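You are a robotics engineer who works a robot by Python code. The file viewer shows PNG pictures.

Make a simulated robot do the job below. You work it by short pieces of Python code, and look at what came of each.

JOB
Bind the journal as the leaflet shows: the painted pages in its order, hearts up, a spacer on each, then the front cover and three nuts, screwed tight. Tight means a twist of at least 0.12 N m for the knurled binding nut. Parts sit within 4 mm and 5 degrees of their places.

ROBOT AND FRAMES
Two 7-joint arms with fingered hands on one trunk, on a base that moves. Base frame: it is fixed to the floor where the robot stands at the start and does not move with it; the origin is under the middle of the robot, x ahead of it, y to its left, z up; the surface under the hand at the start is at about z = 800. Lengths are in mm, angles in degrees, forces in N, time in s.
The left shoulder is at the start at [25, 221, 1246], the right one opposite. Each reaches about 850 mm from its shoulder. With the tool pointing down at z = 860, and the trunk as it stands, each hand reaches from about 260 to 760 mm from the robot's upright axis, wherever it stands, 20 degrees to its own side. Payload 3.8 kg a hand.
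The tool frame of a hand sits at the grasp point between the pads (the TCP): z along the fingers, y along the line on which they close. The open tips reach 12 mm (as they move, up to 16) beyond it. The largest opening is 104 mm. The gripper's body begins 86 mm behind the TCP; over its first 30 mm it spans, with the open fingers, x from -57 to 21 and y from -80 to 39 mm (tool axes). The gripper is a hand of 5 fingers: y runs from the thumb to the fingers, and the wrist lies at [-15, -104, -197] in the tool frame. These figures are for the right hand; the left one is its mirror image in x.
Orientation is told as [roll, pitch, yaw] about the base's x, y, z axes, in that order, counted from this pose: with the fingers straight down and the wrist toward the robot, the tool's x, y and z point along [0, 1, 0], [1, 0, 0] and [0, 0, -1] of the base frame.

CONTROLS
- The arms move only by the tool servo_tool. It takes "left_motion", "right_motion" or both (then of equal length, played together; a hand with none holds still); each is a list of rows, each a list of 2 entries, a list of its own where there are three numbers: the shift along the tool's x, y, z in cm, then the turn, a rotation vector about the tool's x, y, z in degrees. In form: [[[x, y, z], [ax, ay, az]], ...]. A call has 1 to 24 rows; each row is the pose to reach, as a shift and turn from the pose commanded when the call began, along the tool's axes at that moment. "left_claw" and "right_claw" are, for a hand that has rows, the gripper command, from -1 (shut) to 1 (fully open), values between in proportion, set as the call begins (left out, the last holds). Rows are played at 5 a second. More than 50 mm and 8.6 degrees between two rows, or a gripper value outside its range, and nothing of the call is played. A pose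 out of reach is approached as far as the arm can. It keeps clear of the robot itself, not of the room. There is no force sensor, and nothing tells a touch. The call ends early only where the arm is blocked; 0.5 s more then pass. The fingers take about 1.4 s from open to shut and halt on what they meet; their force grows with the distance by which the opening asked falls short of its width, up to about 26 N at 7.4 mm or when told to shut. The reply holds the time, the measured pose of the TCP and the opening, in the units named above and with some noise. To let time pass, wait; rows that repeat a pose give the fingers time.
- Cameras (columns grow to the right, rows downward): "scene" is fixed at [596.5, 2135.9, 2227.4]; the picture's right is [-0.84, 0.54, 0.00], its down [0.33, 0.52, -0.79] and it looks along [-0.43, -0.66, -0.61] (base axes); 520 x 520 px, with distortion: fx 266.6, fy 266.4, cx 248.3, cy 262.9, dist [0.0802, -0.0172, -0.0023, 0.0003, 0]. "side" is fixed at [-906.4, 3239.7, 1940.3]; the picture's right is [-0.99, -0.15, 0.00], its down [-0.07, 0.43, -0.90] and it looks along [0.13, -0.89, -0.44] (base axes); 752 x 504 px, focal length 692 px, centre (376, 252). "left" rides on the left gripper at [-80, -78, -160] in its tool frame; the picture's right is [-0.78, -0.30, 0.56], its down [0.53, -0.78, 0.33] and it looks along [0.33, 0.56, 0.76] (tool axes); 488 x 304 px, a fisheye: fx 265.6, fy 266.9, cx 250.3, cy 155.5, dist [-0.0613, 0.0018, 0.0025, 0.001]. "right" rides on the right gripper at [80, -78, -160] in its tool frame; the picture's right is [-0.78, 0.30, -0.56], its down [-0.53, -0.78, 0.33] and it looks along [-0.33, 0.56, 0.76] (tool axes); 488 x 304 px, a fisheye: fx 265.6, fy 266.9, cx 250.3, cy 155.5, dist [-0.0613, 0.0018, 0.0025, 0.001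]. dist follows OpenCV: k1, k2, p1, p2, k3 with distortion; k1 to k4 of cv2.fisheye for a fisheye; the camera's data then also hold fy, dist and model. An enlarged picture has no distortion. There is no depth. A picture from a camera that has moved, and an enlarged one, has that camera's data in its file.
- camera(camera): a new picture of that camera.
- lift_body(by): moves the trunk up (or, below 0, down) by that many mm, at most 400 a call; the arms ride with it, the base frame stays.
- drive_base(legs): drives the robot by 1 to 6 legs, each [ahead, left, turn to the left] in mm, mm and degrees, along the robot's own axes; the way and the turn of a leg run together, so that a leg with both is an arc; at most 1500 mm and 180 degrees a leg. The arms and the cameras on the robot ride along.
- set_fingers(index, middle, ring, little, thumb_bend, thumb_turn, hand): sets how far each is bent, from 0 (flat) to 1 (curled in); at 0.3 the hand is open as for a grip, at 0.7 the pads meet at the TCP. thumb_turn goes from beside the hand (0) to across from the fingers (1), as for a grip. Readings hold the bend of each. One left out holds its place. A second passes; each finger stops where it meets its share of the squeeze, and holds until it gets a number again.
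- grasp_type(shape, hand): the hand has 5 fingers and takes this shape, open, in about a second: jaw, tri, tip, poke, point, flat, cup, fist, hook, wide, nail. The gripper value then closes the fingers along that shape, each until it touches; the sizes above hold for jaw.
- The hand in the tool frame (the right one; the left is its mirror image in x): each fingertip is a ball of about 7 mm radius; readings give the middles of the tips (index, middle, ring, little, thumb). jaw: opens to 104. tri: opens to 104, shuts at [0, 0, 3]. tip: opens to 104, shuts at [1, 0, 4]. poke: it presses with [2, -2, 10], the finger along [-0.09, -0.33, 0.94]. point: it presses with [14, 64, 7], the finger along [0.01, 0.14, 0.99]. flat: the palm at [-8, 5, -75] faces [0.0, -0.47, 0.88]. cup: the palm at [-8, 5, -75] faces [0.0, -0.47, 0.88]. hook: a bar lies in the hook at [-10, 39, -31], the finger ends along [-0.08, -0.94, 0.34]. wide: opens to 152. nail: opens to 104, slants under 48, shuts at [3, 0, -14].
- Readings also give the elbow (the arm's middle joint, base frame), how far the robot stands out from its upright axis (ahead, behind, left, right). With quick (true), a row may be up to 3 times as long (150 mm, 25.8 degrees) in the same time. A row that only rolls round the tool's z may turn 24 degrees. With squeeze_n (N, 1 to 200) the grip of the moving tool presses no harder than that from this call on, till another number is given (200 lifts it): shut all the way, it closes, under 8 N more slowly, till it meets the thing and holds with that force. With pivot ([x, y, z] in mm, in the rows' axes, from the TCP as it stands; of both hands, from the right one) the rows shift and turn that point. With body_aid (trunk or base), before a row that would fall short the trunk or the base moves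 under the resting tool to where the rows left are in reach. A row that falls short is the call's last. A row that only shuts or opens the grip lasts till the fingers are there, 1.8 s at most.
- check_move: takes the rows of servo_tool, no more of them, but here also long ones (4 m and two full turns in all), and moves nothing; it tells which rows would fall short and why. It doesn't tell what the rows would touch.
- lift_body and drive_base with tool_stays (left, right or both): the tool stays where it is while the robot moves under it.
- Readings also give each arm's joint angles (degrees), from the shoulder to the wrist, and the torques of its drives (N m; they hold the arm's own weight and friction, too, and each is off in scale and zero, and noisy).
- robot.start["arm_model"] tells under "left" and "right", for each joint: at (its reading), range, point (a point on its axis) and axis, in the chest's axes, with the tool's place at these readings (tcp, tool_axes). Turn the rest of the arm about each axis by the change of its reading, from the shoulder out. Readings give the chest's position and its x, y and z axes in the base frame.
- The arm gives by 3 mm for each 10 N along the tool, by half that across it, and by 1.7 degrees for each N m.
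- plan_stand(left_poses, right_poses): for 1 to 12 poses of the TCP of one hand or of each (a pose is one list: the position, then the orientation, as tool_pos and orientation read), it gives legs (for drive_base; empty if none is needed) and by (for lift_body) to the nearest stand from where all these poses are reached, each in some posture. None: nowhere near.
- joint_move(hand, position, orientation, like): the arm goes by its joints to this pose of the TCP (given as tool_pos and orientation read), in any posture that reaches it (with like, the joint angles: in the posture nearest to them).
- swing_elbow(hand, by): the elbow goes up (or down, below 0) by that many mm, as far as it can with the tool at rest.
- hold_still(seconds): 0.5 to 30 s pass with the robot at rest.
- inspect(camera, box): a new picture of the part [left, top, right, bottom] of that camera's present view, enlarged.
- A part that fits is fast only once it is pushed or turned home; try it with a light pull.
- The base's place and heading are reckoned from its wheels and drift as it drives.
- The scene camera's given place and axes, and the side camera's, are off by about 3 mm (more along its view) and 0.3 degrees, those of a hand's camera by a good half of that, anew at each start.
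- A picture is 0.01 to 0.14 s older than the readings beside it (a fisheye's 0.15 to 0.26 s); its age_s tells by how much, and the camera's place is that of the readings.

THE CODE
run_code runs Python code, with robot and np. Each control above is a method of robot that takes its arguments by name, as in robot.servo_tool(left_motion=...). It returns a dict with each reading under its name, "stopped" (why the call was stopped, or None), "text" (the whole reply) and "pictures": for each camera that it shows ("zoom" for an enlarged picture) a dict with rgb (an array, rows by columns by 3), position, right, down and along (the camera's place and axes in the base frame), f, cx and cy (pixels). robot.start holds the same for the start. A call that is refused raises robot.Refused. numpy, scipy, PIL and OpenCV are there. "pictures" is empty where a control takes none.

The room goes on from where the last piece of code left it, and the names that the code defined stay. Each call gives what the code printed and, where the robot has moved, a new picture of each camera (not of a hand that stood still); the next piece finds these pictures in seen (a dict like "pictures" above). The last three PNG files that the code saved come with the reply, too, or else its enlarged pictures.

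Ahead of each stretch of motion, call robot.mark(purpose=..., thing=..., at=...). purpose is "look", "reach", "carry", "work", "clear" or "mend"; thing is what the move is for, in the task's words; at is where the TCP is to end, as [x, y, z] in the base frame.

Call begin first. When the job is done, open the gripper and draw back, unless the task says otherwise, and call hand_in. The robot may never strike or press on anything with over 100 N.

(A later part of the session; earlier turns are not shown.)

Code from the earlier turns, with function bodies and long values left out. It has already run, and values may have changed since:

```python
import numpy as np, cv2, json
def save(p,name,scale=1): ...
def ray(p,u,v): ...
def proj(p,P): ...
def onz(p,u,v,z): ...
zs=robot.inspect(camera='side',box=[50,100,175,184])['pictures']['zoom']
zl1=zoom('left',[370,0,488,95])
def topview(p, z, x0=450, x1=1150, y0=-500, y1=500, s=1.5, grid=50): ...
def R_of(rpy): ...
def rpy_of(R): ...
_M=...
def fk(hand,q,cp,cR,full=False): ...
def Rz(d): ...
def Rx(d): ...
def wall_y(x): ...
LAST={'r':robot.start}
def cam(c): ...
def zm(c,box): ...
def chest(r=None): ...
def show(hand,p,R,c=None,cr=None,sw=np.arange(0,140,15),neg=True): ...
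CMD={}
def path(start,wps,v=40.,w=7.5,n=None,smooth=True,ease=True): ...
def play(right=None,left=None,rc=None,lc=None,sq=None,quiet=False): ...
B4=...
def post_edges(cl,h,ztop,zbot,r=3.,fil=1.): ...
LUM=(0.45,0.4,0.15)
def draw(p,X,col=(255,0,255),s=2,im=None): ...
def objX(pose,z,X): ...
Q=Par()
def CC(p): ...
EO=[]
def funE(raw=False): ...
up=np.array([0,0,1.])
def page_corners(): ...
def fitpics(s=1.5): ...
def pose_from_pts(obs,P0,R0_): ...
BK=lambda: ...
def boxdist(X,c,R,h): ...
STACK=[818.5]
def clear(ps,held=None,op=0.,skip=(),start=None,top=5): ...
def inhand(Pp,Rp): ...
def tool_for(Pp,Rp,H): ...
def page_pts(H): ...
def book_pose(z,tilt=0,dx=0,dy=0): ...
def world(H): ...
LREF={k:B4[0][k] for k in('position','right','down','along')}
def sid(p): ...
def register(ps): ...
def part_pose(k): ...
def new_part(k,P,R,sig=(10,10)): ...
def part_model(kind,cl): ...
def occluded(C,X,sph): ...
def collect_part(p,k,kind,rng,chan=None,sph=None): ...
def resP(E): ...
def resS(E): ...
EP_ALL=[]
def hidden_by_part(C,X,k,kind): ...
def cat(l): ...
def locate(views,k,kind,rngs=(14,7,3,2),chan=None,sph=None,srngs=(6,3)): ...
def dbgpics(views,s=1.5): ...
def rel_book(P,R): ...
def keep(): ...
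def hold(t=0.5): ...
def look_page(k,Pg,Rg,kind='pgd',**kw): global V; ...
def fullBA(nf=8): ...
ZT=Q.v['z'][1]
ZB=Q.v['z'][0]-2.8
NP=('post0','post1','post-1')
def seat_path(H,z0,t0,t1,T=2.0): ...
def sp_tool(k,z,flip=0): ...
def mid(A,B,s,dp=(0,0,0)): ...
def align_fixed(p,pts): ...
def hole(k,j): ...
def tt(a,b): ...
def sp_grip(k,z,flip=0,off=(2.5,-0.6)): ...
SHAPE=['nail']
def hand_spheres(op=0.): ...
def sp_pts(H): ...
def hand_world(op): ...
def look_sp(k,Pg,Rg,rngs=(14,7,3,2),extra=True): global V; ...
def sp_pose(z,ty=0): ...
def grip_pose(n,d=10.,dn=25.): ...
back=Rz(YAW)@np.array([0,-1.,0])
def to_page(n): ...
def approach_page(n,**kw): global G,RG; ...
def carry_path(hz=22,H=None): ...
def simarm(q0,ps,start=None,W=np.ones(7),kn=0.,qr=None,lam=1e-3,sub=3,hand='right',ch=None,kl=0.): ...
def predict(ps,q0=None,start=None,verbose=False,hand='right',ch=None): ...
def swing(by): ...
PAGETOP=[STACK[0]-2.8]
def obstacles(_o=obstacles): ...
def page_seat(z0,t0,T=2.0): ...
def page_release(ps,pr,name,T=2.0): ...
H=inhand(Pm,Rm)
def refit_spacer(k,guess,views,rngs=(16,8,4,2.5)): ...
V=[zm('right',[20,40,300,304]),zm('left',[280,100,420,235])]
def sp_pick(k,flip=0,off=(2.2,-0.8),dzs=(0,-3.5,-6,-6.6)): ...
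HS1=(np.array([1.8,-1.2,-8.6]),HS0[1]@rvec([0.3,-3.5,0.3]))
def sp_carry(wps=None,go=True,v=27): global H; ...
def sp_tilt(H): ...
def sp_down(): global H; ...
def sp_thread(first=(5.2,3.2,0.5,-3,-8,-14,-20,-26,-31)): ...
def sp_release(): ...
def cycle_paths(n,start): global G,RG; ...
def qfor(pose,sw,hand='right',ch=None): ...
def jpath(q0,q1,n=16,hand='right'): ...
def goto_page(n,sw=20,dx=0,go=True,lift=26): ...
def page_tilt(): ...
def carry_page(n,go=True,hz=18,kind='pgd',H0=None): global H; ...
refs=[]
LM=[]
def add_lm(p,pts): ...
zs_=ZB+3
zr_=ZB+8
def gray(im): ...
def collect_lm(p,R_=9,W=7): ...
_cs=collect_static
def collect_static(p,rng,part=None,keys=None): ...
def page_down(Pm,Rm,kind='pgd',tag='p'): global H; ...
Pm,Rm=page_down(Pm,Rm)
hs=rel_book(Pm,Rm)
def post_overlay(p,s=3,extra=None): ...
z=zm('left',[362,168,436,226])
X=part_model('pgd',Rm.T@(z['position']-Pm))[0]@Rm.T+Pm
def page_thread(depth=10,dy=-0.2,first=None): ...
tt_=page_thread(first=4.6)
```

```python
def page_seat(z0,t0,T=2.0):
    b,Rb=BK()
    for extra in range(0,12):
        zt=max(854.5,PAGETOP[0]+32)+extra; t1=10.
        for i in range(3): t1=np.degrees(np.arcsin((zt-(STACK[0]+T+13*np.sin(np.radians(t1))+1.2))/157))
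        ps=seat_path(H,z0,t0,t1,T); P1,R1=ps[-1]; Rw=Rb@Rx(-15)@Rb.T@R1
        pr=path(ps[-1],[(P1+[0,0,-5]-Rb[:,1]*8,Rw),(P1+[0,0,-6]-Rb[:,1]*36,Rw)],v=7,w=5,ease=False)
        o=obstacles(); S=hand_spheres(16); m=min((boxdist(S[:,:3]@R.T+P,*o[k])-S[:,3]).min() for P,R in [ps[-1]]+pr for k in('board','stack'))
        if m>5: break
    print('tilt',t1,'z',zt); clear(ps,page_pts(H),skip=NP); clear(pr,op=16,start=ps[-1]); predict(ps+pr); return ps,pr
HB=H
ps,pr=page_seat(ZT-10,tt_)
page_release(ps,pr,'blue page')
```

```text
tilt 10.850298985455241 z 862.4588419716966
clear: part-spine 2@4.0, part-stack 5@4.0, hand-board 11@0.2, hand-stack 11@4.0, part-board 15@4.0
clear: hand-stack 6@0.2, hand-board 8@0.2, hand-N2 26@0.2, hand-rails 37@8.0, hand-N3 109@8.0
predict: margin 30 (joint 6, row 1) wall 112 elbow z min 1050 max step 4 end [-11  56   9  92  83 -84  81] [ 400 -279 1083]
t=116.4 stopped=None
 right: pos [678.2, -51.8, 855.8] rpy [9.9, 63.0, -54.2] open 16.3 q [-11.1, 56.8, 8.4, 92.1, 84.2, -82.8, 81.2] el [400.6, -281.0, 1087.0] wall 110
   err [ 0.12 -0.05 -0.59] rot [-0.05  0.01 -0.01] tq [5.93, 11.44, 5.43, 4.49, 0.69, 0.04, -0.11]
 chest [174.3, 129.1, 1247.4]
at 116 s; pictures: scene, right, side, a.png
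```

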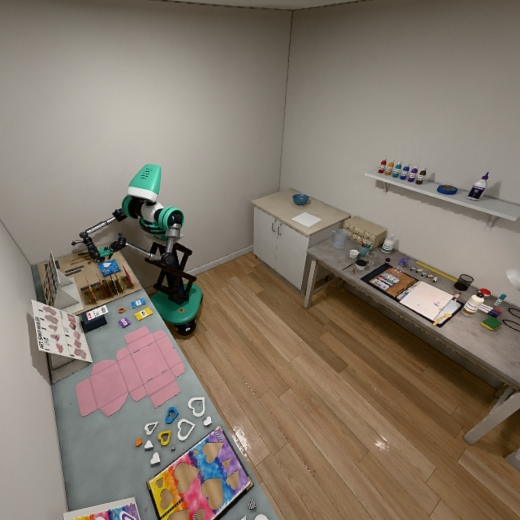

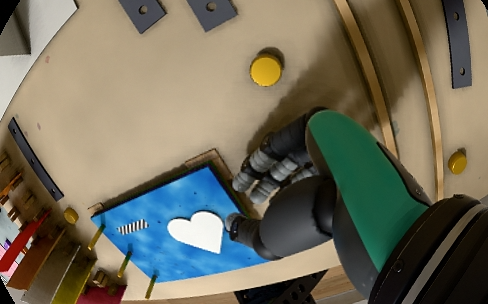

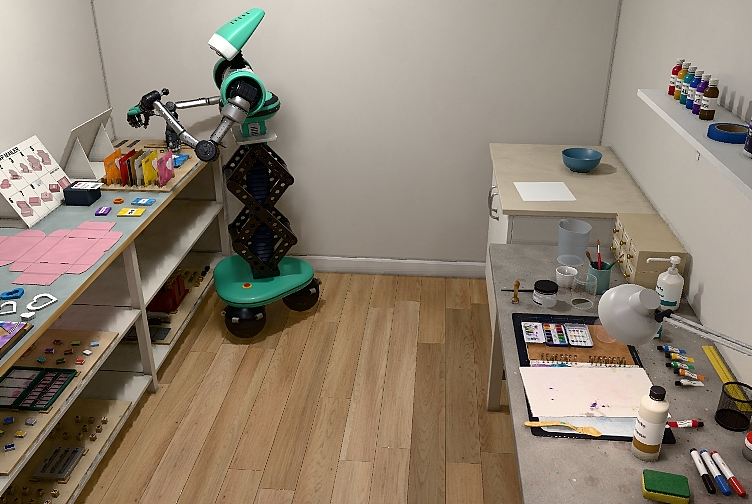

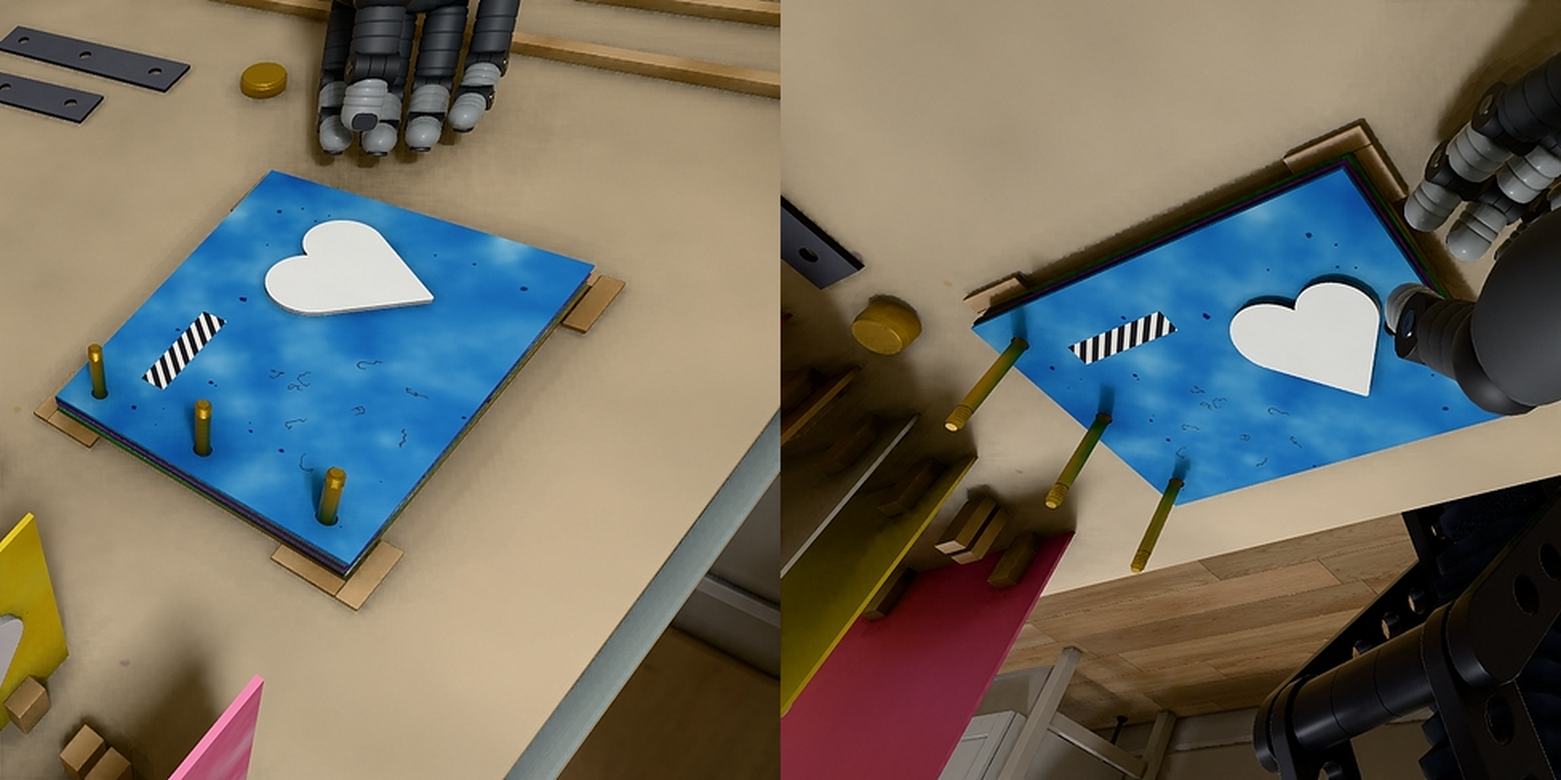

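```python
zA=zm('right',[330,0,488,200]); zB=zm('left',[385,60,488,130]); zC=zm('right',[225,30,310,115]); zD=zm('right',[415,120,488,200])
register([zA,zB,zC,zD])
save(np.hstack([zA['rgb'],zB['rgb']]),'a.png',2)
save(np.hstack([topview(CC(zA),ZB+8,560,860,-340,-140,3,20),topview(CC(zB),ZB+8,560,860,-340,-140,3,20)]),'b.png')
save(np.hstack([zC['rgb'],zD['rgb']]),'c.png',1.5)
```

```text
at 116 s; pictures: a.png, b.png, c.png
```

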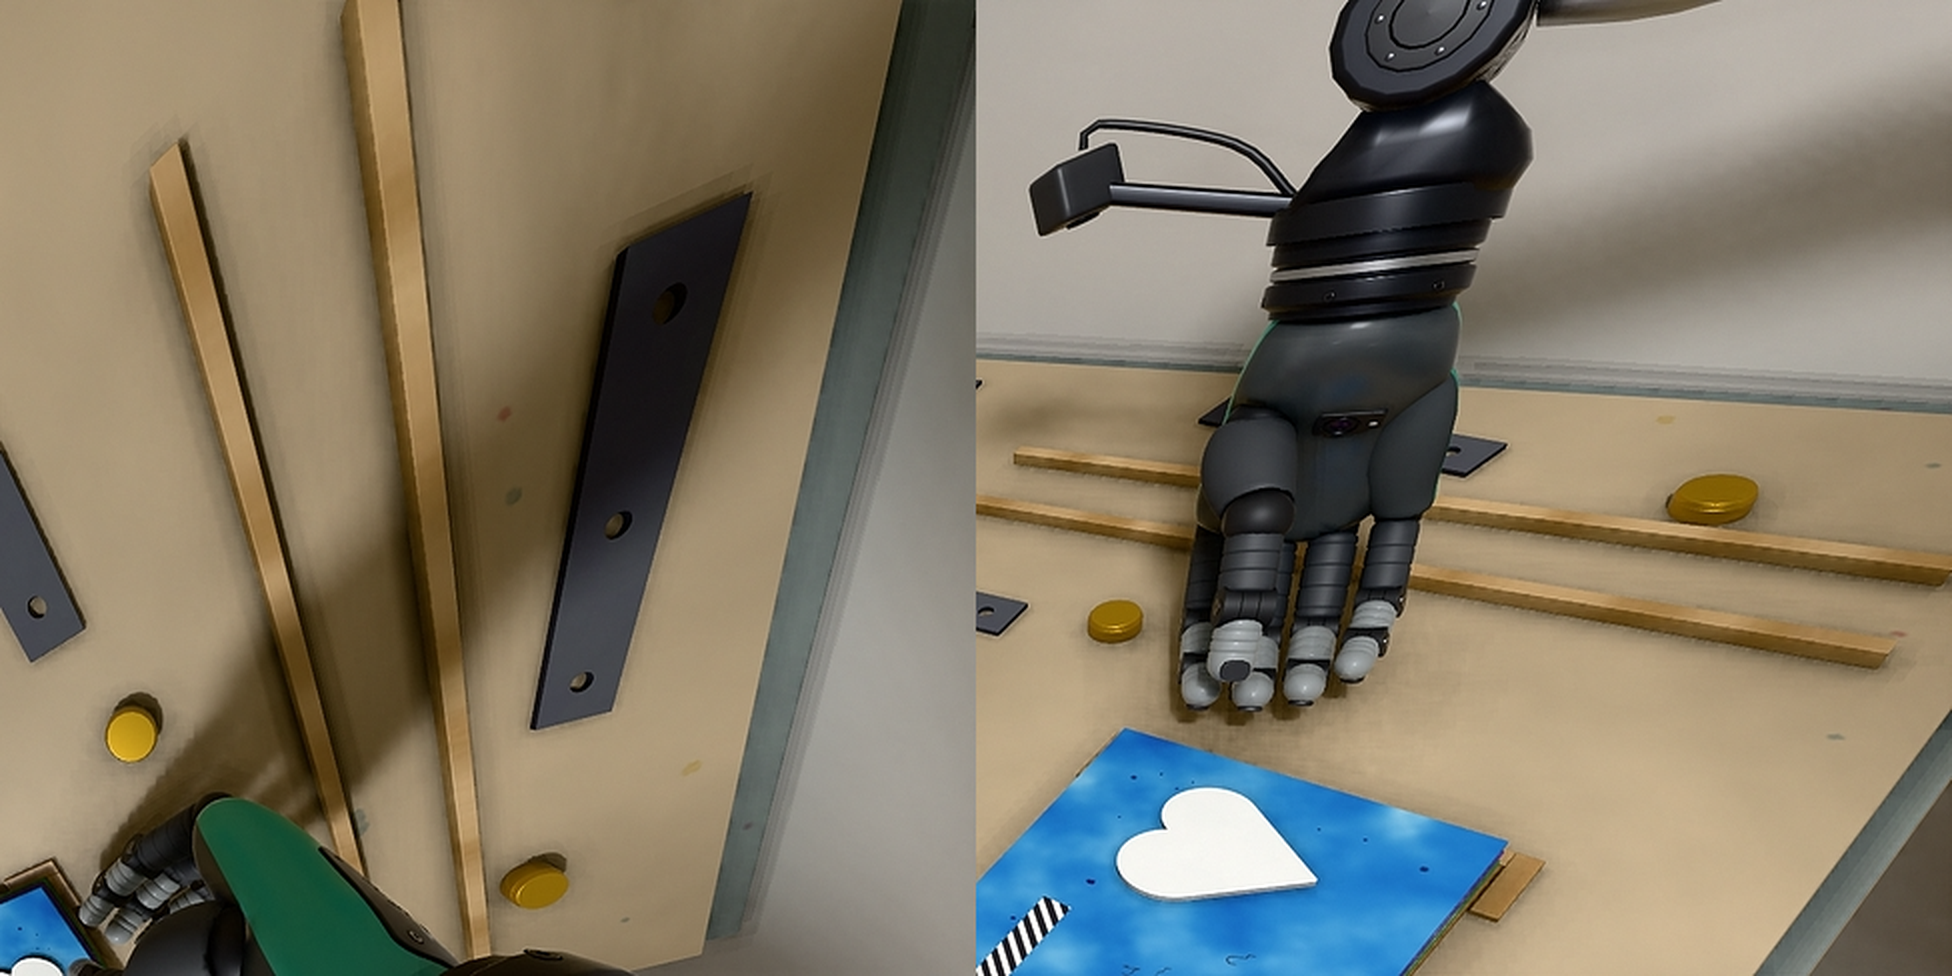

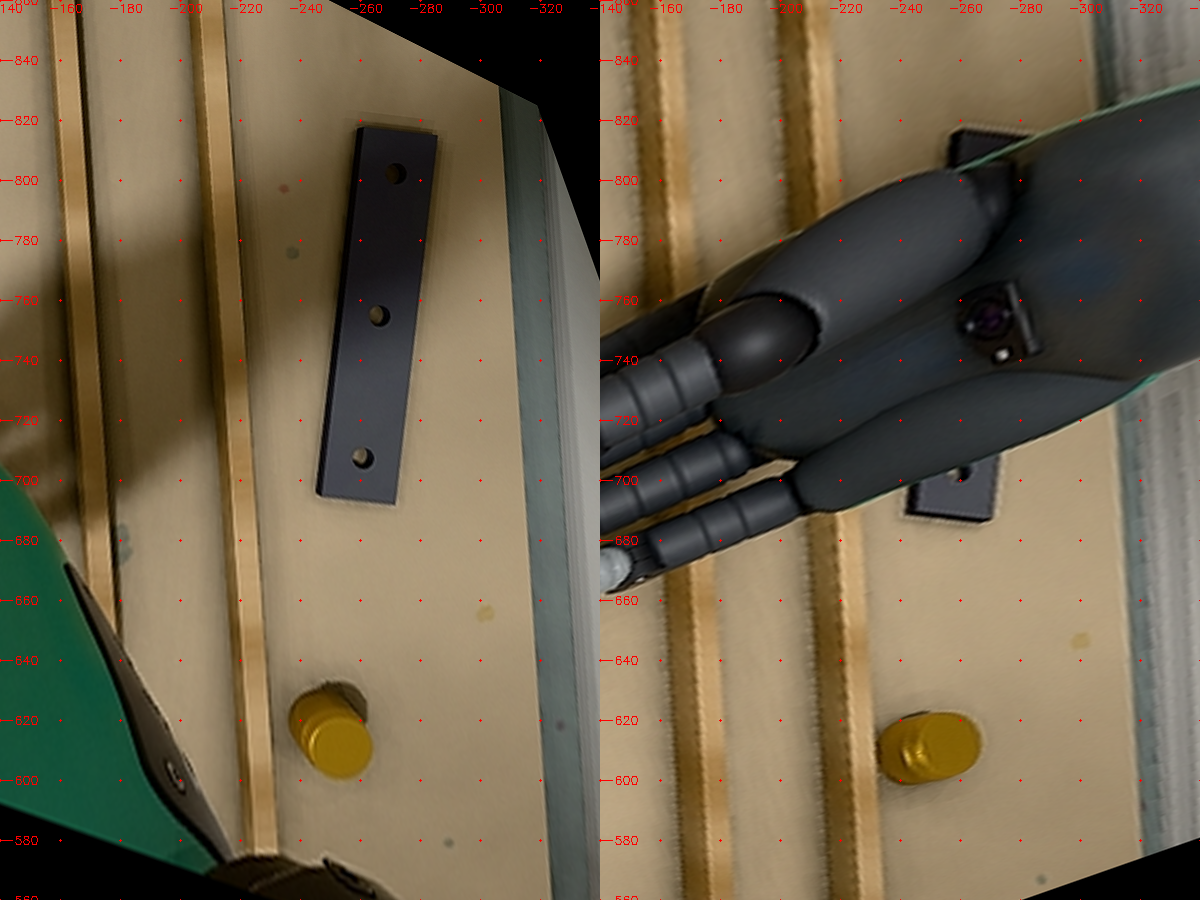

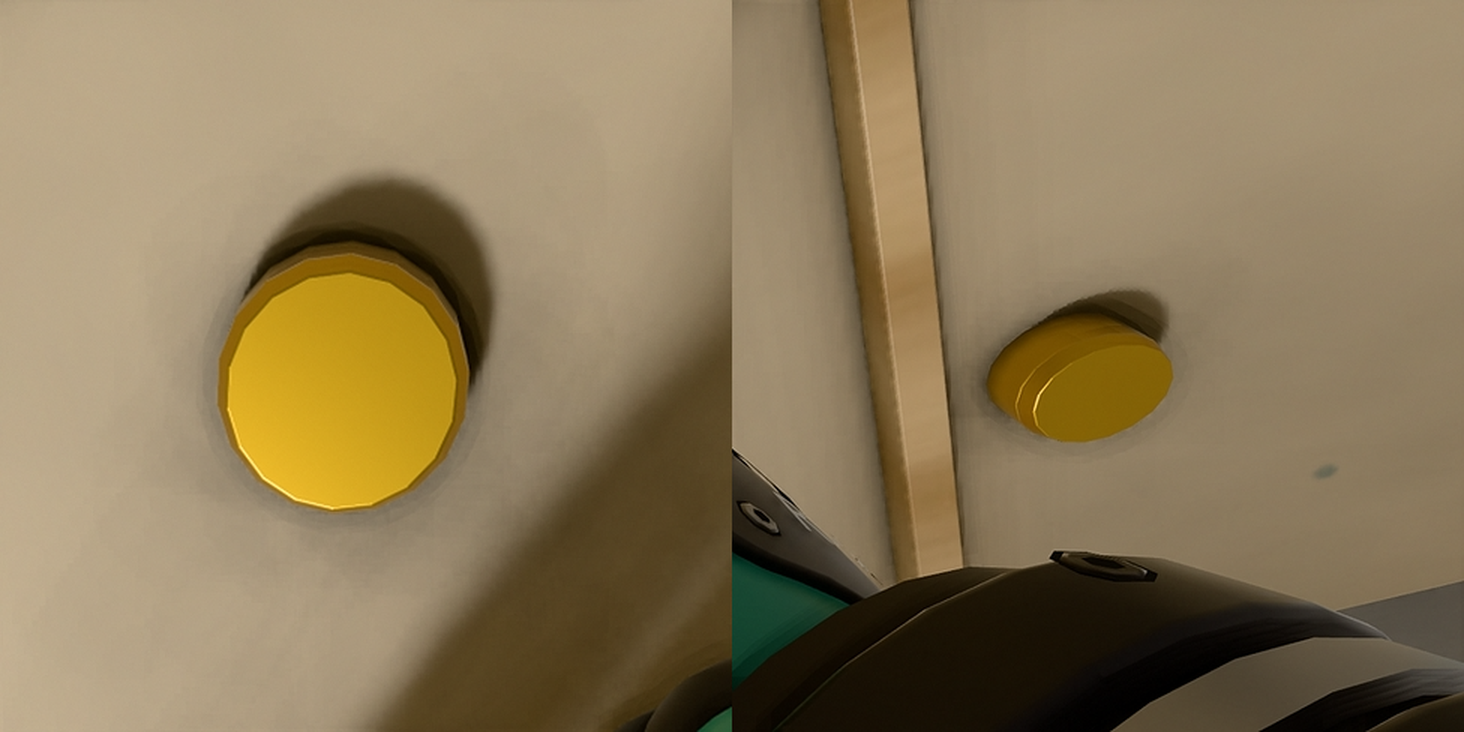

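```python
def line2d(p,pts):
    L=[]
    for u,v in pts:
        o,d=ray(p,u,v); L.append((o[:2],d[:2]/np.linalg.norm(d[:2])))
    return L
Ls=line2d(CC(zl1),[(509/2.5,10/2.5),(470/2.5,340/2.5)])+line2d(zs,[(529/1.5,10/1.5),(579/1.5,310/1.5)])+line2d(CC(B4[4]),[(163,10),(176,140)])
A_=np.zeros((2,2));b_=np.zeros(2)
for o,d in Ls: M=np.eye(2)-np.outer(d,d);A_+=M;b_+=M@o
Cn=np.linalg.solve(A_,b_); print('corner',Cn,[round(float(d[0]*(Cn-o)[1]-d[1]*(Cn-o)[0]),1) for o,d in Ls],'model',wall_y(Cn[0]))
A=CMD['right']; hov6=sp_tool('S6',900,0); print(rpy_of(hov6[1]))
hov6=(hov6[0]+[0,25,0],R_of([0,0,Q.v['S6'][2]-90]))
w1=(A[0]+[5,-8,25],A[1]); wm=(np.array([720,-130,915.]),R_of([0,0,0])); 
for wps in ([w1,mid(w1,hov6,0.5,(0,0,20)),hov6],[w1,wm,hov6]):
    pr=path(A,wps,v=35,w=8); print(len(pr)); o=predict(pr)
    dn=[sp_grip('S6',ZB-6,-180)]; o2=predict(path(hov6,dn),o['q'],hov6)
    tg=tool_for(*sp_pose(ZT+14,-3.5),HS1); bk=path(dn[0],[(dn[0][0]+[0,10,70],dn[0][1]),(np.array([700,-60,900.]),R_of([0,0,0])),tg],v=30,w=7.5); predict(bk,o2['q'],dn[0])
show('right',*dn[0],sw=[15,30,45,60,75,90])
```

```text
corner [1140.66 -329.76] [0.3, 0.8, 0.4, -0.0, 0.2, -1.7] model -347.8415471564725
[ 0.    0.   83.22]
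12
predict: margin 10 (joint 6, row 12) wall 79 elbow z min 1094 max step 13 end [  11   72  -18   91   43 -105  126] [ 460 -285 1154]
predict: margin 14 (joint 6, row 1) wall 105 elbow z min 1116 max step 5 end [ 11  65 -23  79  36 -93 125] [ 456 -270 1116]
predict: margin 7 (joint 2, row 29) wall 81 elbow z min 1127 max step 6 end [-54 140  13 112  24  12  61] [ 570 -131 1344]
25
predict: margin 2 (joint 6, row 25) wall 75 elbow z min 1080 max step 8 end [   6   55    3   91   20 -113  112] [ 442 -254 1080]
predict: margin 7 (joint 6, row 1) wall 137 elbow z min 1059 max step 5 end [  5  50  -1  79  17 -99 113] [ 432 -242 1059]
predict: margin -3 (joint 2, row 29) wall 70 elbow z min 1065 max step 14 end [-52 150   6 112  56  18  34] [ 570  -88 1366]
   15 [ 13  21  28  79 -24 -97  86] m 18 el [ 423 -130  988] wall 259
   30 [   9   31   19   79  -11 -100   95] m 15 el [ 420 -173 1003] wall 217
   45 [   6   40    9   79    3 -101  104] m 14 el [ 423 -210 1027] wall 179
   60 [  5  50  -1  79  17 -99 113] m 16 el [ 433 -241 1059] wall 148
   75 [  7  60 -14  79  30 -96 121] m 19 el [ 447 -263 1096] wall 125
   90 [ 17  69 -34  79  42 -90 129] m 25 el [ 466 -273 1136] wall 114
at 116 s; pictures: none, as the robot has not moved
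```

```python
import inspect, types
fn=[k for k,v in globals().items() if isinstance(v,types.FunctionType)]
print(fn)
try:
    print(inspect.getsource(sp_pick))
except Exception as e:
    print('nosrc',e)
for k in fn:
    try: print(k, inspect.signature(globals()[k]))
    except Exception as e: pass
print(CMD['right'][0], rpy_of(CMD['right'][1]))
print(LAST['r']['text'][:3000])
```

```text
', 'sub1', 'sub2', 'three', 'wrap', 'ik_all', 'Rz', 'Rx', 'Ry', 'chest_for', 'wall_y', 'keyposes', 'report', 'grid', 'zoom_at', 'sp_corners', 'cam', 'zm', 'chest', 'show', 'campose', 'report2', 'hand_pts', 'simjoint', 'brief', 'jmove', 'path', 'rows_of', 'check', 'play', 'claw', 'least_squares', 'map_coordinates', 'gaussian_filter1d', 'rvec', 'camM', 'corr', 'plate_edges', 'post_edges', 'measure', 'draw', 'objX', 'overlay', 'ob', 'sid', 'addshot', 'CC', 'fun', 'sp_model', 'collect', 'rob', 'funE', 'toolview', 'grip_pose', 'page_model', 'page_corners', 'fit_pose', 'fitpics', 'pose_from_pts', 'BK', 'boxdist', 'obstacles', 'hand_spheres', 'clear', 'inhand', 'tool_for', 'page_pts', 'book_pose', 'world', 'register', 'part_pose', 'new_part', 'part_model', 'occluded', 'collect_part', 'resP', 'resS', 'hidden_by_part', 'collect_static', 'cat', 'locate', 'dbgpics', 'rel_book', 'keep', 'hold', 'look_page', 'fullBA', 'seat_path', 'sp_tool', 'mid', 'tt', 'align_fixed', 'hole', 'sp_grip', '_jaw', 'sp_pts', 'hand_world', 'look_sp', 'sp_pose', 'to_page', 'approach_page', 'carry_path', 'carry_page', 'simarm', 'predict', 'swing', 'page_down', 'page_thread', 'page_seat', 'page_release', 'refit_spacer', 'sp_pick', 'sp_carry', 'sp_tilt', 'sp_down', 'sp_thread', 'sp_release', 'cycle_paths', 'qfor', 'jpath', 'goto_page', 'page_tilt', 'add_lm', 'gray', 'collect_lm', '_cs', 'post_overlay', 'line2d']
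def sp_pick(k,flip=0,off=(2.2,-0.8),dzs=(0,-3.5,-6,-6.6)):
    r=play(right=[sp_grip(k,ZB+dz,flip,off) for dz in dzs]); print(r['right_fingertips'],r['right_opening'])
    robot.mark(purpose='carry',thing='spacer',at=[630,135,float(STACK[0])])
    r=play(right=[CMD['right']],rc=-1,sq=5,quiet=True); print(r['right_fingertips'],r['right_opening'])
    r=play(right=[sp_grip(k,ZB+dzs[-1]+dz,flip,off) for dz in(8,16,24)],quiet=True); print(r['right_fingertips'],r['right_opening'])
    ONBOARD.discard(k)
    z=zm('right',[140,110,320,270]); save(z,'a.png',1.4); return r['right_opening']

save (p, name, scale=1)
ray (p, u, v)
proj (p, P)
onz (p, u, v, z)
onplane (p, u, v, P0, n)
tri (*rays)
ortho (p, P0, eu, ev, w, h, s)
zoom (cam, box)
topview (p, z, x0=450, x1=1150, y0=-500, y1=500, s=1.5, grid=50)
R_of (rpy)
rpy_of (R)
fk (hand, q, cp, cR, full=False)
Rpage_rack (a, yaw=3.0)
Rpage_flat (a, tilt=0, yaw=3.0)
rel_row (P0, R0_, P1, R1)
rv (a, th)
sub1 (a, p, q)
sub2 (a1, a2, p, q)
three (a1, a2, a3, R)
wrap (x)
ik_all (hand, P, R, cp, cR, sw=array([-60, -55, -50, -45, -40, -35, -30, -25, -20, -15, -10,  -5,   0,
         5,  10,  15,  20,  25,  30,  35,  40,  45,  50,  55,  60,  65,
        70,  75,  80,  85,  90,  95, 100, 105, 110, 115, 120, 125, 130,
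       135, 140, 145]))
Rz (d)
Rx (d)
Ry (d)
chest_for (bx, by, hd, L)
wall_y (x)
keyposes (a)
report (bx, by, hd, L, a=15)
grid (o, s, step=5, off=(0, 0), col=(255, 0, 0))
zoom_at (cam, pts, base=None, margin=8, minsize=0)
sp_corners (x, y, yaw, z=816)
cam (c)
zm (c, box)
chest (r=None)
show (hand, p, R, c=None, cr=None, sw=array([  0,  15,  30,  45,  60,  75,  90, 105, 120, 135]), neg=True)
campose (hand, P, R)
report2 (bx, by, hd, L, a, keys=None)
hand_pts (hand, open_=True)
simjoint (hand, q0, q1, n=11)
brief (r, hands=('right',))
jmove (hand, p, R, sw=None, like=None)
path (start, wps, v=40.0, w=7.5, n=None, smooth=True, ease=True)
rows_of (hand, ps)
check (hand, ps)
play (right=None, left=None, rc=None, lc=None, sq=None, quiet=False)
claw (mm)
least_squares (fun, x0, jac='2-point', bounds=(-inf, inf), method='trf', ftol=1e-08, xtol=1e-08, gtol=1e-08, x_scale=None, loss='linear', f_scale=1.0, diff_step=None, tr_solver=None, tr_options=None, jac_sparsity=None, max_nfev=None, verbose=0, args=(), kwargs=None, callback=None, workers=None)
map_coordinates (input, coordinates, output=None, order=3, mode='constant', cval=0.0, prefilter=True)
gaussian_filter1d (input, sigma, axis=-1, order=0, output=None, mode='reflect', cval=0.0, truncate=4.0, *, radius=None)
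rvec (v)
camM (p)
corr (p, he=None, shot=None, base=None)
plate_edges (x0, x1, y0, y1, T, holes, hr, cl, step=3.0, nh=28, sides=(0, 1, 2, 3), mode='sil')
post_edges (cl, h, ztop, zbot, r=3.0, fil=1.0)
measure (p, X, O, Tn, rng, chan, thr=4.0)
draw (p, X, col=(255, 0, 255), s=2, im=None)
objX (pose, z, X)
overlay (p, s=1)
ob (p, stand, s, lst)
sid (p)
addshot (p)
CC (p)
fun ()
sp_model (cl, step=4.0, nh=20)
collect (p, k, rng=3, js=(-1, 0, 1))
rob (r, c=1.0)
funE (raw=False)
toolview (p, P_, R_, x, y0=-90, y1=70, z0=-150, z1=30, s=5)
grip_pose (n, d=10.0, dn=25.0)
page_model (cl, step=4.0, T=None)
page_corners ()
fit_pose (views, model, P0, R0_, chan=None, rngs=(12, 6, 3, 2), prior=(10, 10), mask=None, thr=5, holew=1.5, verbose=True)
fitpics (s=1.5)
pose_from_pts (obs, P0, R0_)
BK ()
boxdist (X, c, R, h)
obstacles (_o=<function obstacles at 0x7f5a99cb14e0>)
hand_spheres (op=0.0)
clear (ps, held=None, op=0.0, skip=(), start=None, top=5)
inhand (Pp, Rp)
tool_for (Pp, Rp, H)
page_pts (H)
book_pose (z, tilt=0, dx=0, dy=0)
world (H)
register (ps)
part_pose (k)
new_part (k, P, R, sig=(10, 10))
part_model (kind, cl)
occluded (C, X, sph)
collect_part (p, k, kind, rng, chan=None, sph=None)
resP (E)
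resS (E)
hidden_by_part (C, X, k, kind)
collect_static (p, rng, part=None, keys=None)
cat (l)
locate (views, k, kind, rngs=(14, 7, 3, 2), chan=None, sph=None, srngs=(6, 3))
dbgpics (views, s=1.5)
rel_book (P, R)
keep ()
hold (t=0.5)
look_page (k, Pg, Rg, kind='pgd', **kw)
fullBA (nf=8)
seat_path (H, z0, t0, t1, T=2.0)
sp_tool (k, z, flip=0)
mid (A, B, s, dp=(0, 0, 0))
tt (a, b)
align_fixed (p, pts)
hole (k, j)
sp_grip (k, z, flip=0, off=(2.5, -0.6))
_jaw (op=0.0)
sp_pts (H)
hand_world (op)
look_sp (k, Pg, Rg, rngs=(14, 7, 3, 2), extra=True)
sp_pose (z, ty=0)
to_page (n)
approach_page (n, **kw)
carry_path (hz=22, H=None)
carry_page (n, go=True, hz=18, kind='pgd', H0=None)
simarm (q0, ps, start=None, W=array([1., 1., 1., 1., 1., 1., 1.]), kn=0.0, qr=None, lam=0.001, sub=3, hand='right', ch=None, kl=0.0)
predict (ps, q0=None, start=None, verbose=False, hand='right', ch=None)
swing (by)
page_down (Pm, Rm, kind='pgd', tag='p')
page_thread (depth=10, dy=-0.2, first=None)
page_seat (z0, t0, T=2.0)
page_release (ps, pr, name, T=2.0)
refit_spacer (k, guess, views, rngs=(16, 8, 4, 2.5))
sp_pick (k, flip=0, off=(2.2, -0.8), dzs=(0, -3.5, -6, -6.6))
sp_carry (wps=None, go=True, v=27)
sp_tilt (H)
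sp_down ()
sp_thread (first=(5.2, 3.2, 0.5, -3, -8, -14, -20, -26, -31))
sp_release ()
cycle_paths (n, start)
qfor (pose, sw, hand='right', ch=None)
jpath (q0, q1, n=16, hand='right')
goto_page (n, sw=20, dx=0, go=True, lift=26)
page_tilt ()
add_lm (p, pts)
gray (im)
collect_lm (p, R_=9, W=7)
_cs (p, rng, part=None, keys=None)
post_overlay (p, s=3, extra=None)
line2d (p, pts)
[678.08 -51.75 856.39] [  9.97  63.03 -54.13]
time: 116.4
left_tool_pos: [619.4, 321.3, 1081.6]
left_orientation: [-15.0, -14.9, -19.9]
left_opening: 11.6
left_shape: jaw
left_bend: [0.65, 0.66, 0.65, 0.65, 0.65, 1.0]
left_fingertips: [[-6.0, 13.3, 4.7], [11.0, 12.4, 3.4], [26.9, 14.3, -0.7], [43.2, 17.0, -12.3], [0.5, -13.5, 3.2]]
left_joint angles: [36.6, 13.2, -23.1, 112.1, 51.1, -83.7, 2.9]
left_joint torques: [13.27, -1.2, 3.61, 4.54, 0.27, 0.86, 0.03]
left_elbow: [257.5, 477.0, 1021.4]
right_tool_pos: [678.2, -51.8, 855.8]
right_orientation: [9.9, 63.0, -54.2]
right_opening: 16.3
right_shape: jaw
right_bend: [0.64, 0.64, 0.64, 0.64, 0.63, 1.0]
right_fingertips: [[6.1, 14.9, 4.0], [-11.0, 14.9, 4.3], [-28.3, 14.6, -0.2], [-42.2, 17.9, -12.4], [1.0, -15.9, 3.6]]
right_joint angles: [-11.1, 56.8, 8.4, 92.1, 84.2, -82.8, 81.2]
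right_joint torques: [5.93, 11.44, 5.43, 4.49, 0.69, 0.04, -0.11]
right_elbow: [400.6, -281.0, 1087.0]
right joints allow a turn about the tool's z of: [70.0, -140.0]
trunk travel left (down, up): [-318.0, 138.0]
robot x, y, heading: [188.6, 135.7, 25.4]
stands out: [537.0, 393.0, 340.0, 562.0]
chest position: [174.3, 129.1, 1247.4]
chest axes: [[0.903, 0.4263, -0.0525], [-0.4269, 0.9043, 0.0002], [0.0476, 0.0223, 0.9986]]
at 116 s; pictures: none, as the robot has not moved
```

```python
o=obstacles()
for k,v in o.items(): print(k,np.round(v[0],1),np.round(v[2],1))
print(_M['right'][3])
sc=cam('scene'); z=zm('scene',[200,110,330,240]); save(z,'a.png',1.6)
save(cam('left'),'b.png',2); save(cam('right'),'c.png',2)
```

```text
white [640.4 333.7 881.1] [ 2.5 89.5 65. ]
cover [676.7 336.2 881.7] [ 2.5 89.5 65. ]
red [712.3 338.4 880.6] [ 2.5 89.5 65. ]
orange [783.2 342.7 880.9] [ 2.5 89.5 65. ]
yellow [605.1 331.3 880.6] [ 2.5 89.5 65. ]
pink [533.  326.4 880.6] [ 2.5 89.5 65. ]
post-1 [578.2 131.4 841.8] [ 3.  3. 25.]
post0 [627.9 134.6 841.8] [ 3.  3. 25.]
post1 [677.6 137.7 841.8] [ 3.  3. 25.]
stack [632.8  58.  804.3] [65. 90. 25.]
board [790.   50.  789.7] [300. 400.  25.]
blocks [680.  335.  814.7] [158.  64.  25.]
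leaflet [985. 232. 950.] [  4. 212. 156.]
easel [950. 103. 900.] [ 60.   4. 110.]
wall [ 500. -435. 1000.] [2000.   50. 1000.]
rails [ 710.  -205.   814.7] [178.  32.   9.]
N1 [702.  205.  814.7] [11. 11. 12.]
N2 [756.  -98.  814.7] [11. 11. 12.]
N3 [ 603.  -262.   814.7] [11. 11. 12.]
lefthand [ 619.4  351.5 1122.4] [41. 48. 62.]
leftwrist [ 523.8  390.2 1217. ] [95. 70. 70.]
spine [627.9 134.6 804.3] [65. 13. 25.]
[[ -66.  170.]
 [ -23.  147.]
 [-147.  147.]
 [   2.  144.]
 [-164.  164.]
 [-115.  115.]
 [-172.  172.]]
at 116 s; pictures: a.png, b.png, c.png
```

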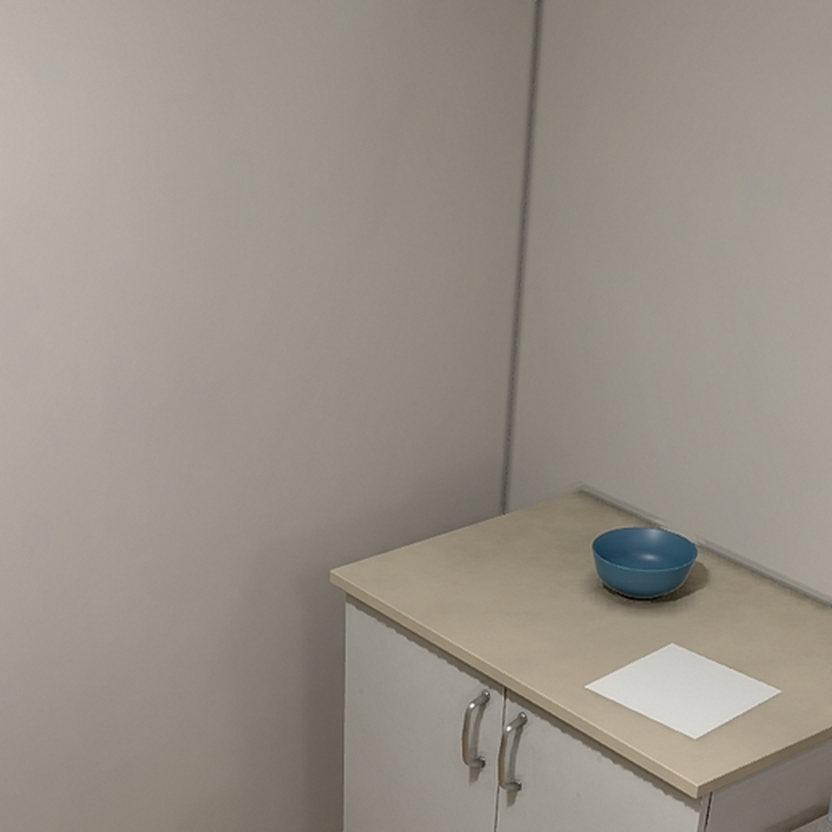

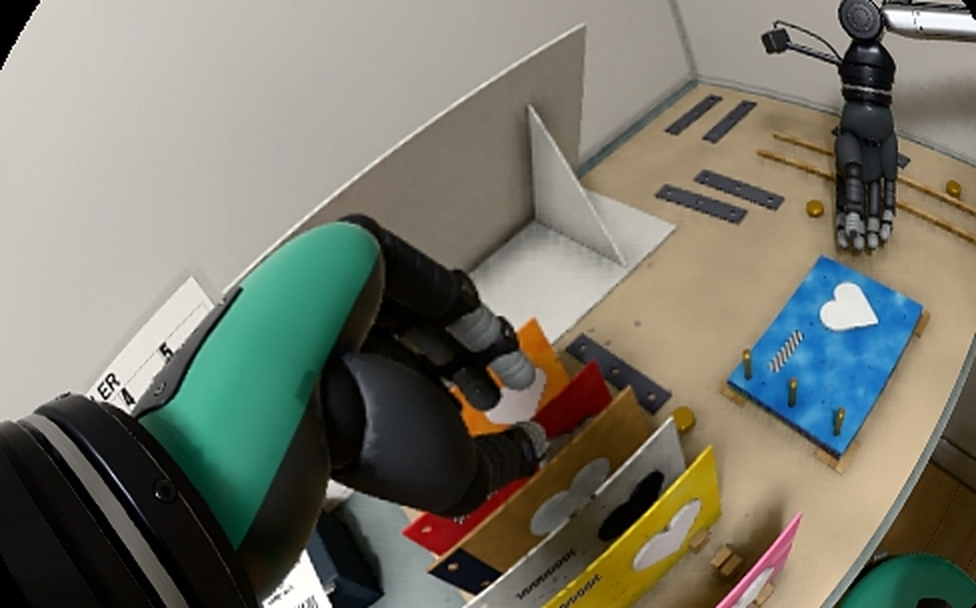

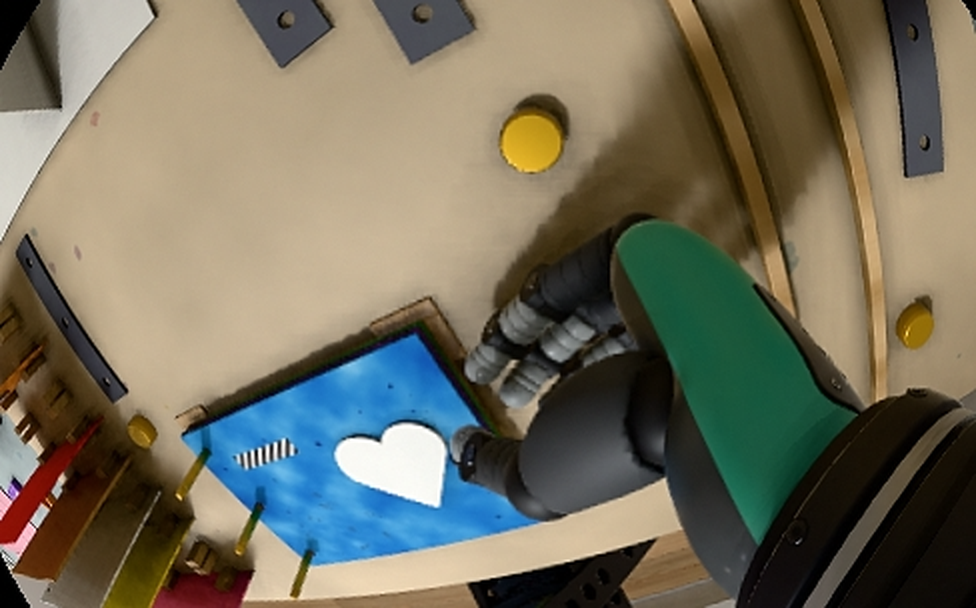

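```python
_ob2=obstacles
def obstacles(_o=_ob2):
    o=_o(); Rw=Rz(np.degrees(np.arctan(0.061)))
    o['wall']=(np.array([500,-369,1000.])+Rw@np.array([0,-50,0]),Rw,np.array([2000,50,1000.]))
    if 'N3' in o: o['N3']=(np.array([612,-252,ZB]),o['N3'][1],o['N3'][2])
    return o
def jsim(q0,q1,held=None,op=0,ch=None,n=20,top=5,skip=()):
    c,cr=ch or chest(); qs=[np.array(q0)*(1-t)+np.array(q1)*t for t in np.linspace(0,1,n+1)]
    F=[fk('right',q,c,cr,True) for q in qs]; el=np.array([f[2][3] for f in F]); ps=[(f[0],f[1]) for f in F]
    print('  jsim wall',round((el[:,1]-wall_y(el[:,0])).min()),'tcp',[tuple(p.round().astype(int).tolist()) for p,R in ps[::4]])
    return clear(ps[1:],held,op=op,start=ps[0],top=top,skip=skip)
SHAPE[0]='nail'
for k,fl in(('S5',0),('S5',-180),('S4',-180),('S6',-180)):
    g=sp_grip(k,ZB-6.6,fl); print(k,fl,g[0],rpy_of(g[1])); show('right',*g)
    clear([g],op=36,start=sp_grip(k,ZB+60,fl),skip=('board',))
pl=tool_for(*sp_pose(ZT+14,-3.5),HS1); print('place hover',pl[0],rpy_of(pl[1])); show('right',*pl)
pl2=tool_for(*sp_pose(STACK[0]+6,0),HS1); print('place low',pl2[0]); show('right',*pl2)
SHAPE[0]='jaw'
for n in('white','pink'):
    G_,R_=grip_pose(n); pre=(G_+back*78+up*32,R_); print(n,pre[0],rpy_of(pre[1])); show('right',*pre)
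```

```text
S5 0 [866.65 -78.21 808.06] [ 0.    0.   93.97]
clear: hand-rails 25@1.0, hand-leaflet 86@0.2, hand-N2 91@1.0, hand-wall 112@0.2, hand-easel 116@0.2
S5 -180 [861.75 -79.75 808.06] [  0.     0.   -86.03]
   0 [ 43  11  13  48 -37 -91  94] m 24 el [ 516  -23 1044] wall 361
   15 [ 42  17   0  48 -23 -94  99] m 21 el [ 521  -48 1047] wall 336
   30 [ 43  24 -14  48  -8 -96 105] m 19 el [ 528  -71 1056] wall 312
   45 [ 45  30 -29  48   6 -96 111] m 19 el [ 537  -90 1070] wall 293
   60 [ 50  35 -45  48  20 -94 116] m 21 el [ 548 -104 1089] wall 278
   75 [ 56  38 -62  48  35 -92 121] m 23 el [ 558 -112 1110] wall 269
   90 [ 64  40 -81  48  48 -88 125] m 27 el [ 569 -114 1133] wall 267
   105 [  73   40 -100   48   62  -83  129] m 32 el [ 579 -109 1156] wall 271
   120 [  80   38 -119   48   76  -78  131] m 28 el [ 587  -98 1178] wall 281
   135 [  87   34 -136   48   89  -72  132] m 11 el [ 593  -82 1196] wall 298
clear: hand-leaflet -9@0.2, hand-rails 30@1.0, hand-easel 36@1.0, hand-N2 47@1.0, hand-stack 126@1.0
S4 -180 [887.   -30.09 808.06] [  0.     0.   -82.91]
   0 [ 56  10   8  26 -37 -85 101] m 24 el [ 550    2 1094] wall 384
   15 [ 56  14  -7  26 -22 -87 104] m 24 el [ 553   -9 1096] wall 373
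   30 [ 56  17 -22  26  -8 -87 107] m 24 el [ 557  -18 1099] wall 364
   45 [ 58  20 -37  26   7 -87 110] m 24 el [ 561  -26 1105] wall 356
   60 [ 61  23 -53  26  21 -87 113] m 24 el [ 566  -32 1113] wall 350
   75 [ 64  25 -69  26  35 -85 116] m 24 el [ 570  -35 1123] wall 346
   90 [ 68  25 -85  26  50 -83 118] m 24 el [ 575  -35 1132] wall 345
   105 [  72   25 -101   26   64  -80  120] m 24 el [ 579  -33 1142] wall 347
   120 [  76   24 -117   26   79  -77  121] m 24 el [ 581  -28 1152] wall 352
   135 [  79   22 -133   26   93  -74  121] m 14 el [ 583  -21 1159] wall 359
clear: hand-leaflet -29@0.2, hand-easel -13@1.0, hand-rails 77@1.0, hand-N2 78@1.0, hand-stack 136@1.0
S6 -180 [ 751.88 -272.97  808.06] [  0.     0.   -96.78]
   0 [ 19  13  38  79 -37 -93  79] m 22 el [431 -86 982] wall 303
   15 [ 13  21  28  79 -24 -97  86] m 18 el [ 423 -130  988] wall 259
   30 [   9   31   19   79  -11 -100   95] m 15 el [ 420 -172 1003] wall 217
   45 [   6   40    9   79    3 -101  104] m 14 el [ 424 -210 1027] wall 179
   60 [  5  50  -1  79  17 -99 113] m 16 el [ 433 -241 1059] wall 148
   75 [  7  60 -14  79  30 -96 121] m 19 el [ 447 -262 1096] wall 126
   90 [ 17  69 -34  79  42 -90 129] m 25 el [ 466 -273 1135] wall 114
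   105 [ 43  75 -70  79  54 -84 135] m 31 el [ 487 -273 1175] wall 113
   120 [  82   75 -119   79   65  -76  139] m 28 el [ 510 -261 1212] wall 124
clear: hand-rails -5@1.0, hand-wall 20@0.2, hand-N3 79@1.0, hand-N2 101@1.0, hand-stack 178@1.0
place hover [629.62 135.82 872.22] [-0.    0.29 93.36]
   0 [   7    1   11  112   37 -104  -66] m 11 el [351 -42 956] wall 351
   15 [  5  14   4 112  48 -96 -57] m 19 el [ 370 -101  963] wall 291
   30 [  5  27  -4 112  58 -87 -50] m 28 el [ 394 -154  985] wall 237
   45 [  7  40 -12 112  66 -76 -45] m 32 el [ 422 -198 1019] wall 191
   60 [ 13  52 -24 112  74 -65 -40] m 32 el [ 453 -230 1063] wall 158
   75 [ 26  63 -43 112  82 -54 -38] m 32 el [ 483 -247 1115] wall 139
   90 [ 54  70 -76 112  91 -42 -37] m 32 el [ 512 -248 1170] wall 137
   105 [  90   68 -117  112  102  -30  -39] m 30 el [ 536 -233 1226] wall 150
   120 [ 112   59 -145  112  120  -19  -49] m 2 el [ 555 -204 1277] wall 178
   135 [-57 132  20 112 163 -12 -84] m 1 el [ 567 -162 1322] wall 219
place low [629.09 135.79 826.56]
   0 [   6    1   11  104   37 -100  -69] m 15 el [349 -43 956] wall 351
   15 [  5  13   3 104  48 -93 -61] m 22 el [367 -98 962] wall 294
   30 [  5  25  -6 104  58 -84 -54] m 31 el [ 391 -148  981] wall 243
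   45 [  8  37 -15 104  67 -74 -49] m 40 el [ 420 -189 1012] wall 201
   60 [ 14  49 -28 104  76 -63 -45] m 40 el [ 452 -218 1052] wall 170
   75 [ 27  59 -47 104  85 -52 -43] m 40 el [ 485 -233 1098] wall 153
   90 [ 50  65 -76 104  94 -41 -43] m 40 el [ 516 -233 1148] wall 151
   105 [  79   64 -111  104  108  -30  -47] m 36 el [ 543 -218 1197] wall 164
   120 [ 100   57 -138  104  129  -20  -59] m 9 el [ 565 -190 1244] wall 191
white [650.84 176.58 951.7 ] [70.  -6.   3.7]
   0 [-17  -6  17 122  65 -51   7] m 17 el [229 -64 962] wall 337
   15 [-20   7  10 122  69 -40  14] m 22 el [ 244 -129  968] wall 271
   30 [-22  21   5 122  71 -28  22] m 22 el [ 270 -187  986] wall 211
   45 [-22  34  -1 122  68 -17  33] m 22 el [ 305 -235 1015] wall 161
   60 [-21  48  -8 122  40  -6  71] m 22 el [ 347 -270 1052] wall 123
   75 [-15  61 -19 122 -58  -9 178] m -6 el [ 394 -290 1095] wall 101
   90 [   3   73  -42  122  -70  -21 -161] m 11 el [ 441 -292 1142] wall 96
   105 [  57   78 -101  122  -70  -32 -152] m 20 el [ 486 -278 1188] wall 108
pink [543.45 169.22 951.7 ] [70.  -6.   3.7]
   0 [-41 -10  11 136  72 -45  -3] m 8 el [ 123  -87 1017] wall 320
   15 [-43   4   7 136  74 -33   3] m 8 el [ 144 -155 1021] wall 250
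   30 [-44  18   3 136  74 -20  11] m 8 el [ 179 -216 1035] wall 188
   45 [-44  33  -1 136  59  -8  33] m 8 el [ 227 -265 1057] wall 136
   60 [-43  47  -6 136 -58  -7 159] m 8 el [ 283 -299 1085] wall 99
   75 [ -39   61  -13  136  -74  -20 -178] m -6 el [ 344 -315 1118] wall 79
   90 [ -24   75  -31  136  -74  -32 -170] m 2 el [ 406 -313 1153] wall 77
   105 [  45   82 -104  136  -72  -45 -164] m 8 el [ 465 -293 1188] wall 94
at 116 s; pictures: none, as the robot has not moved
```

```python
q0=np.array(LAST['r']['right_joint angles'])
SHAPE[0]='jaw'
Q.v['S6']=np.array([754.4,-270.5,-6.8])
for zz in(885,900):
  for sw in(15,30,45):
    hov=sp_grip('S6',zz,-180); hov=(hov[0]+[0,28,0],hov[1]); q1=qfor(hov,sw); print(zz,sw,q1.round()); jsim(q0,q1,op=16)
SHAPE[0]='nail'
print('--- carry')
lf=sp_grip('S6',ZB+18,-180)
for z2 in(850,880):
  for sw in(15,30):
    a=sp_grip('S6',z2,-180); a=(a[0]+[0,15,0],a[1]); qa=qfor(a,sw)
    for sw2 in(15,30):
        pl=tool_for(*sp_pose(ZT+24,-3.5),HS1); qb=qfor(pl,sw2); print(z2,sw,sw2); jsim(qa,qb,sp_pts(HS1),op=21)
```

```text
885 15 [  15.   22.   26.   90.  -25. -111.   82.]
  jsim wall 110 tcp [(678, -52, 857), (713, -90, 842), (745, -133, 839), (765, -177, 847), (767, -216, 864), (752, -243, 885)]
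clear: hand-rails -0@10.0, hand-N2 1@5.8, hand-board 3@6.0, hand-stack 20@0.2, hand-wall 66@20.0
885 30 [  11.   33.   18.   90.   -9. -113.   93.]
  jsim wall 110 tcp [(678, -52, 857), (701, -90, 840), (726, -131, 834), (745, -173, 841), (754, -212, 859), (752, -243, 885)]
clear: hand-rails -4@10.5, hand-board -1@7.0, hand-N2 14@4.8, hand-stack 20@0.2, hand-wall 66@20.0
885 45 [   8.   44.   10.   90.    6. -114.  104.]
  jsim wall 110 tcp [(678, -52, 857), (693, -88, 839), (711, -128, 833), (729, -170, 839), (744, -209, 857), (752, -243, 885)]
clear: hand-rails -5@11.2, hand-board -2@8.0, hand-N2 19@3.0, hand-stack 20@0.2, hand-wall 66@20.0
900 15 [  16.   23.   26.   91.  -25. -112.   81.]
  jsim wall 110 tcp [(678, -52, 857), (713, -89, 844), (745, -132, 844), (765, -176, 856), (768, -215, 876), (752, -243, 900)]
clear: hand-N2 1@5.8, hand-rails 6@9.2, hand-board 6@5.0, hand-stack 20@0.2, hand-wall 66@20.0
900 30 [  11.   34.   18.   91.   -9. -115.   92.]
  jsim wall 110 tcp [(678, -52, 857), (701, -89, 842), (726, -130, 840), (745, -173, 850), (755, -212, 871), (752, -243, 900)]
clear: hand-rails 3@10.2, hand-board 4@6.0, hand-N2 13@4.8, hand-stack 20@0.2, hand-wall 66@20.0
900 45 [   8.   45.   10.   91.    7. -116.  103.]
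  jsim wall 110 tcp [(678, -52, 857), (693, -88, 842), (712, -128, 839), (730, -169, 848), (744, -209, 869), (752, -243, 900)]
clear: hand-rails 2@11.0, hand-board 3@7.0, hand-N2 20@3.0, hand-stack 20@0.2, hand-wall 66@20.0
--- carry
850 15 15
  jsim wall 259 tcp [(752, -256, 850), (748, -165, 836), (728, -81, 834), (700, -6, 842), (668, 65, 857), (630, 136, 882)]
clear: hand-N2 -2@8.0, part-N2 1@6.5, part-rails 4@3.2, hand-rails 6@5.0, part-board 7@6.0
850 15 30
  jsim wall 236 tcp [(752, -256, 850), (763, -171, 846), (752, -87, 848), (725, -9, 854), (684, 65, 864), (630, 136, 882)]
clear: hand-post1 8@17.5, part-post-1 13@18.8, part-post0 13@18.5, part-rails 14@3.5, part-post1 17@19.0
850 30 15
  jsim wall 214 tcp [(752, -256, 850), (736, -161, 829), (709, -76, 826), (680, -2, 835), (655, 66, 852), (630, 136, 882)]
clear: hand-N2 -11@7.2, part-N2 -9@6.0, part-board -4@6.0, part-rails -3@3.0, hand-rails -2@4.8
850 30 30
  jsim wall 214 tcp [(752, -256, 850), (748, -165, 836), (729, -81, 835), (701, -6, 843), (668, 65, 858), (630, 136, 882)]
clear: hand-N2 -0@8.0, part-N2 2@6.5, part-rails 4@3.2, hand-rails 7@5.0, part-board 7@6.0
880 15 15
  jsim wall 256 tcp [(752, -256, 880), (748, -167, 860), (729, -84, 851), (701, -9, 852), (668, 63, 862), (630, 136, 882)]
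clear: hand-post1 10@17.5, part-post-1 11@18.2, part-post0 13@18.8, hand-post0 15@18.8, hand-N2 16@8.2
880 15 30
  jsim wall 236 tcp [(752, -256, 880), (763, -172, 869), (752, -89, 865), (725, -11, 865), (684, 64, 869), (630, 136, 882)]
clear: hand-post1 10@17.8, part-post-1 14@18.8, part-post0 14@18.5, part-post1 18@19.0, hand-post0 19@19.2
880 30 15
  jsim wall 209 tcp [(752, -256, 880), (736, -163, 853), (709, -80, 843), (681, -6, 845), (655, 64, 857), (630, 136, 882)]
clear: hand-N2 5@8.0, part-N2 7@6.0, part-stack 8@10.2, hand-stack 8@12.8, part-post-1 9@18.0
880 30 30
  jsim wall 209 tcp [(752, -256, 880), (748, -167, 860), (729, -84, 852), (701, -9, 853), (668, 63, 862), (630, 136, 882)]
clear: hand-post1 11@17.5, part-post-1 11@18.2, part-post0 13@18.8, hand-post0 16@18.8, part-post1 16@19.0
at 116 s; pictures: none, as the robot has not moved
```

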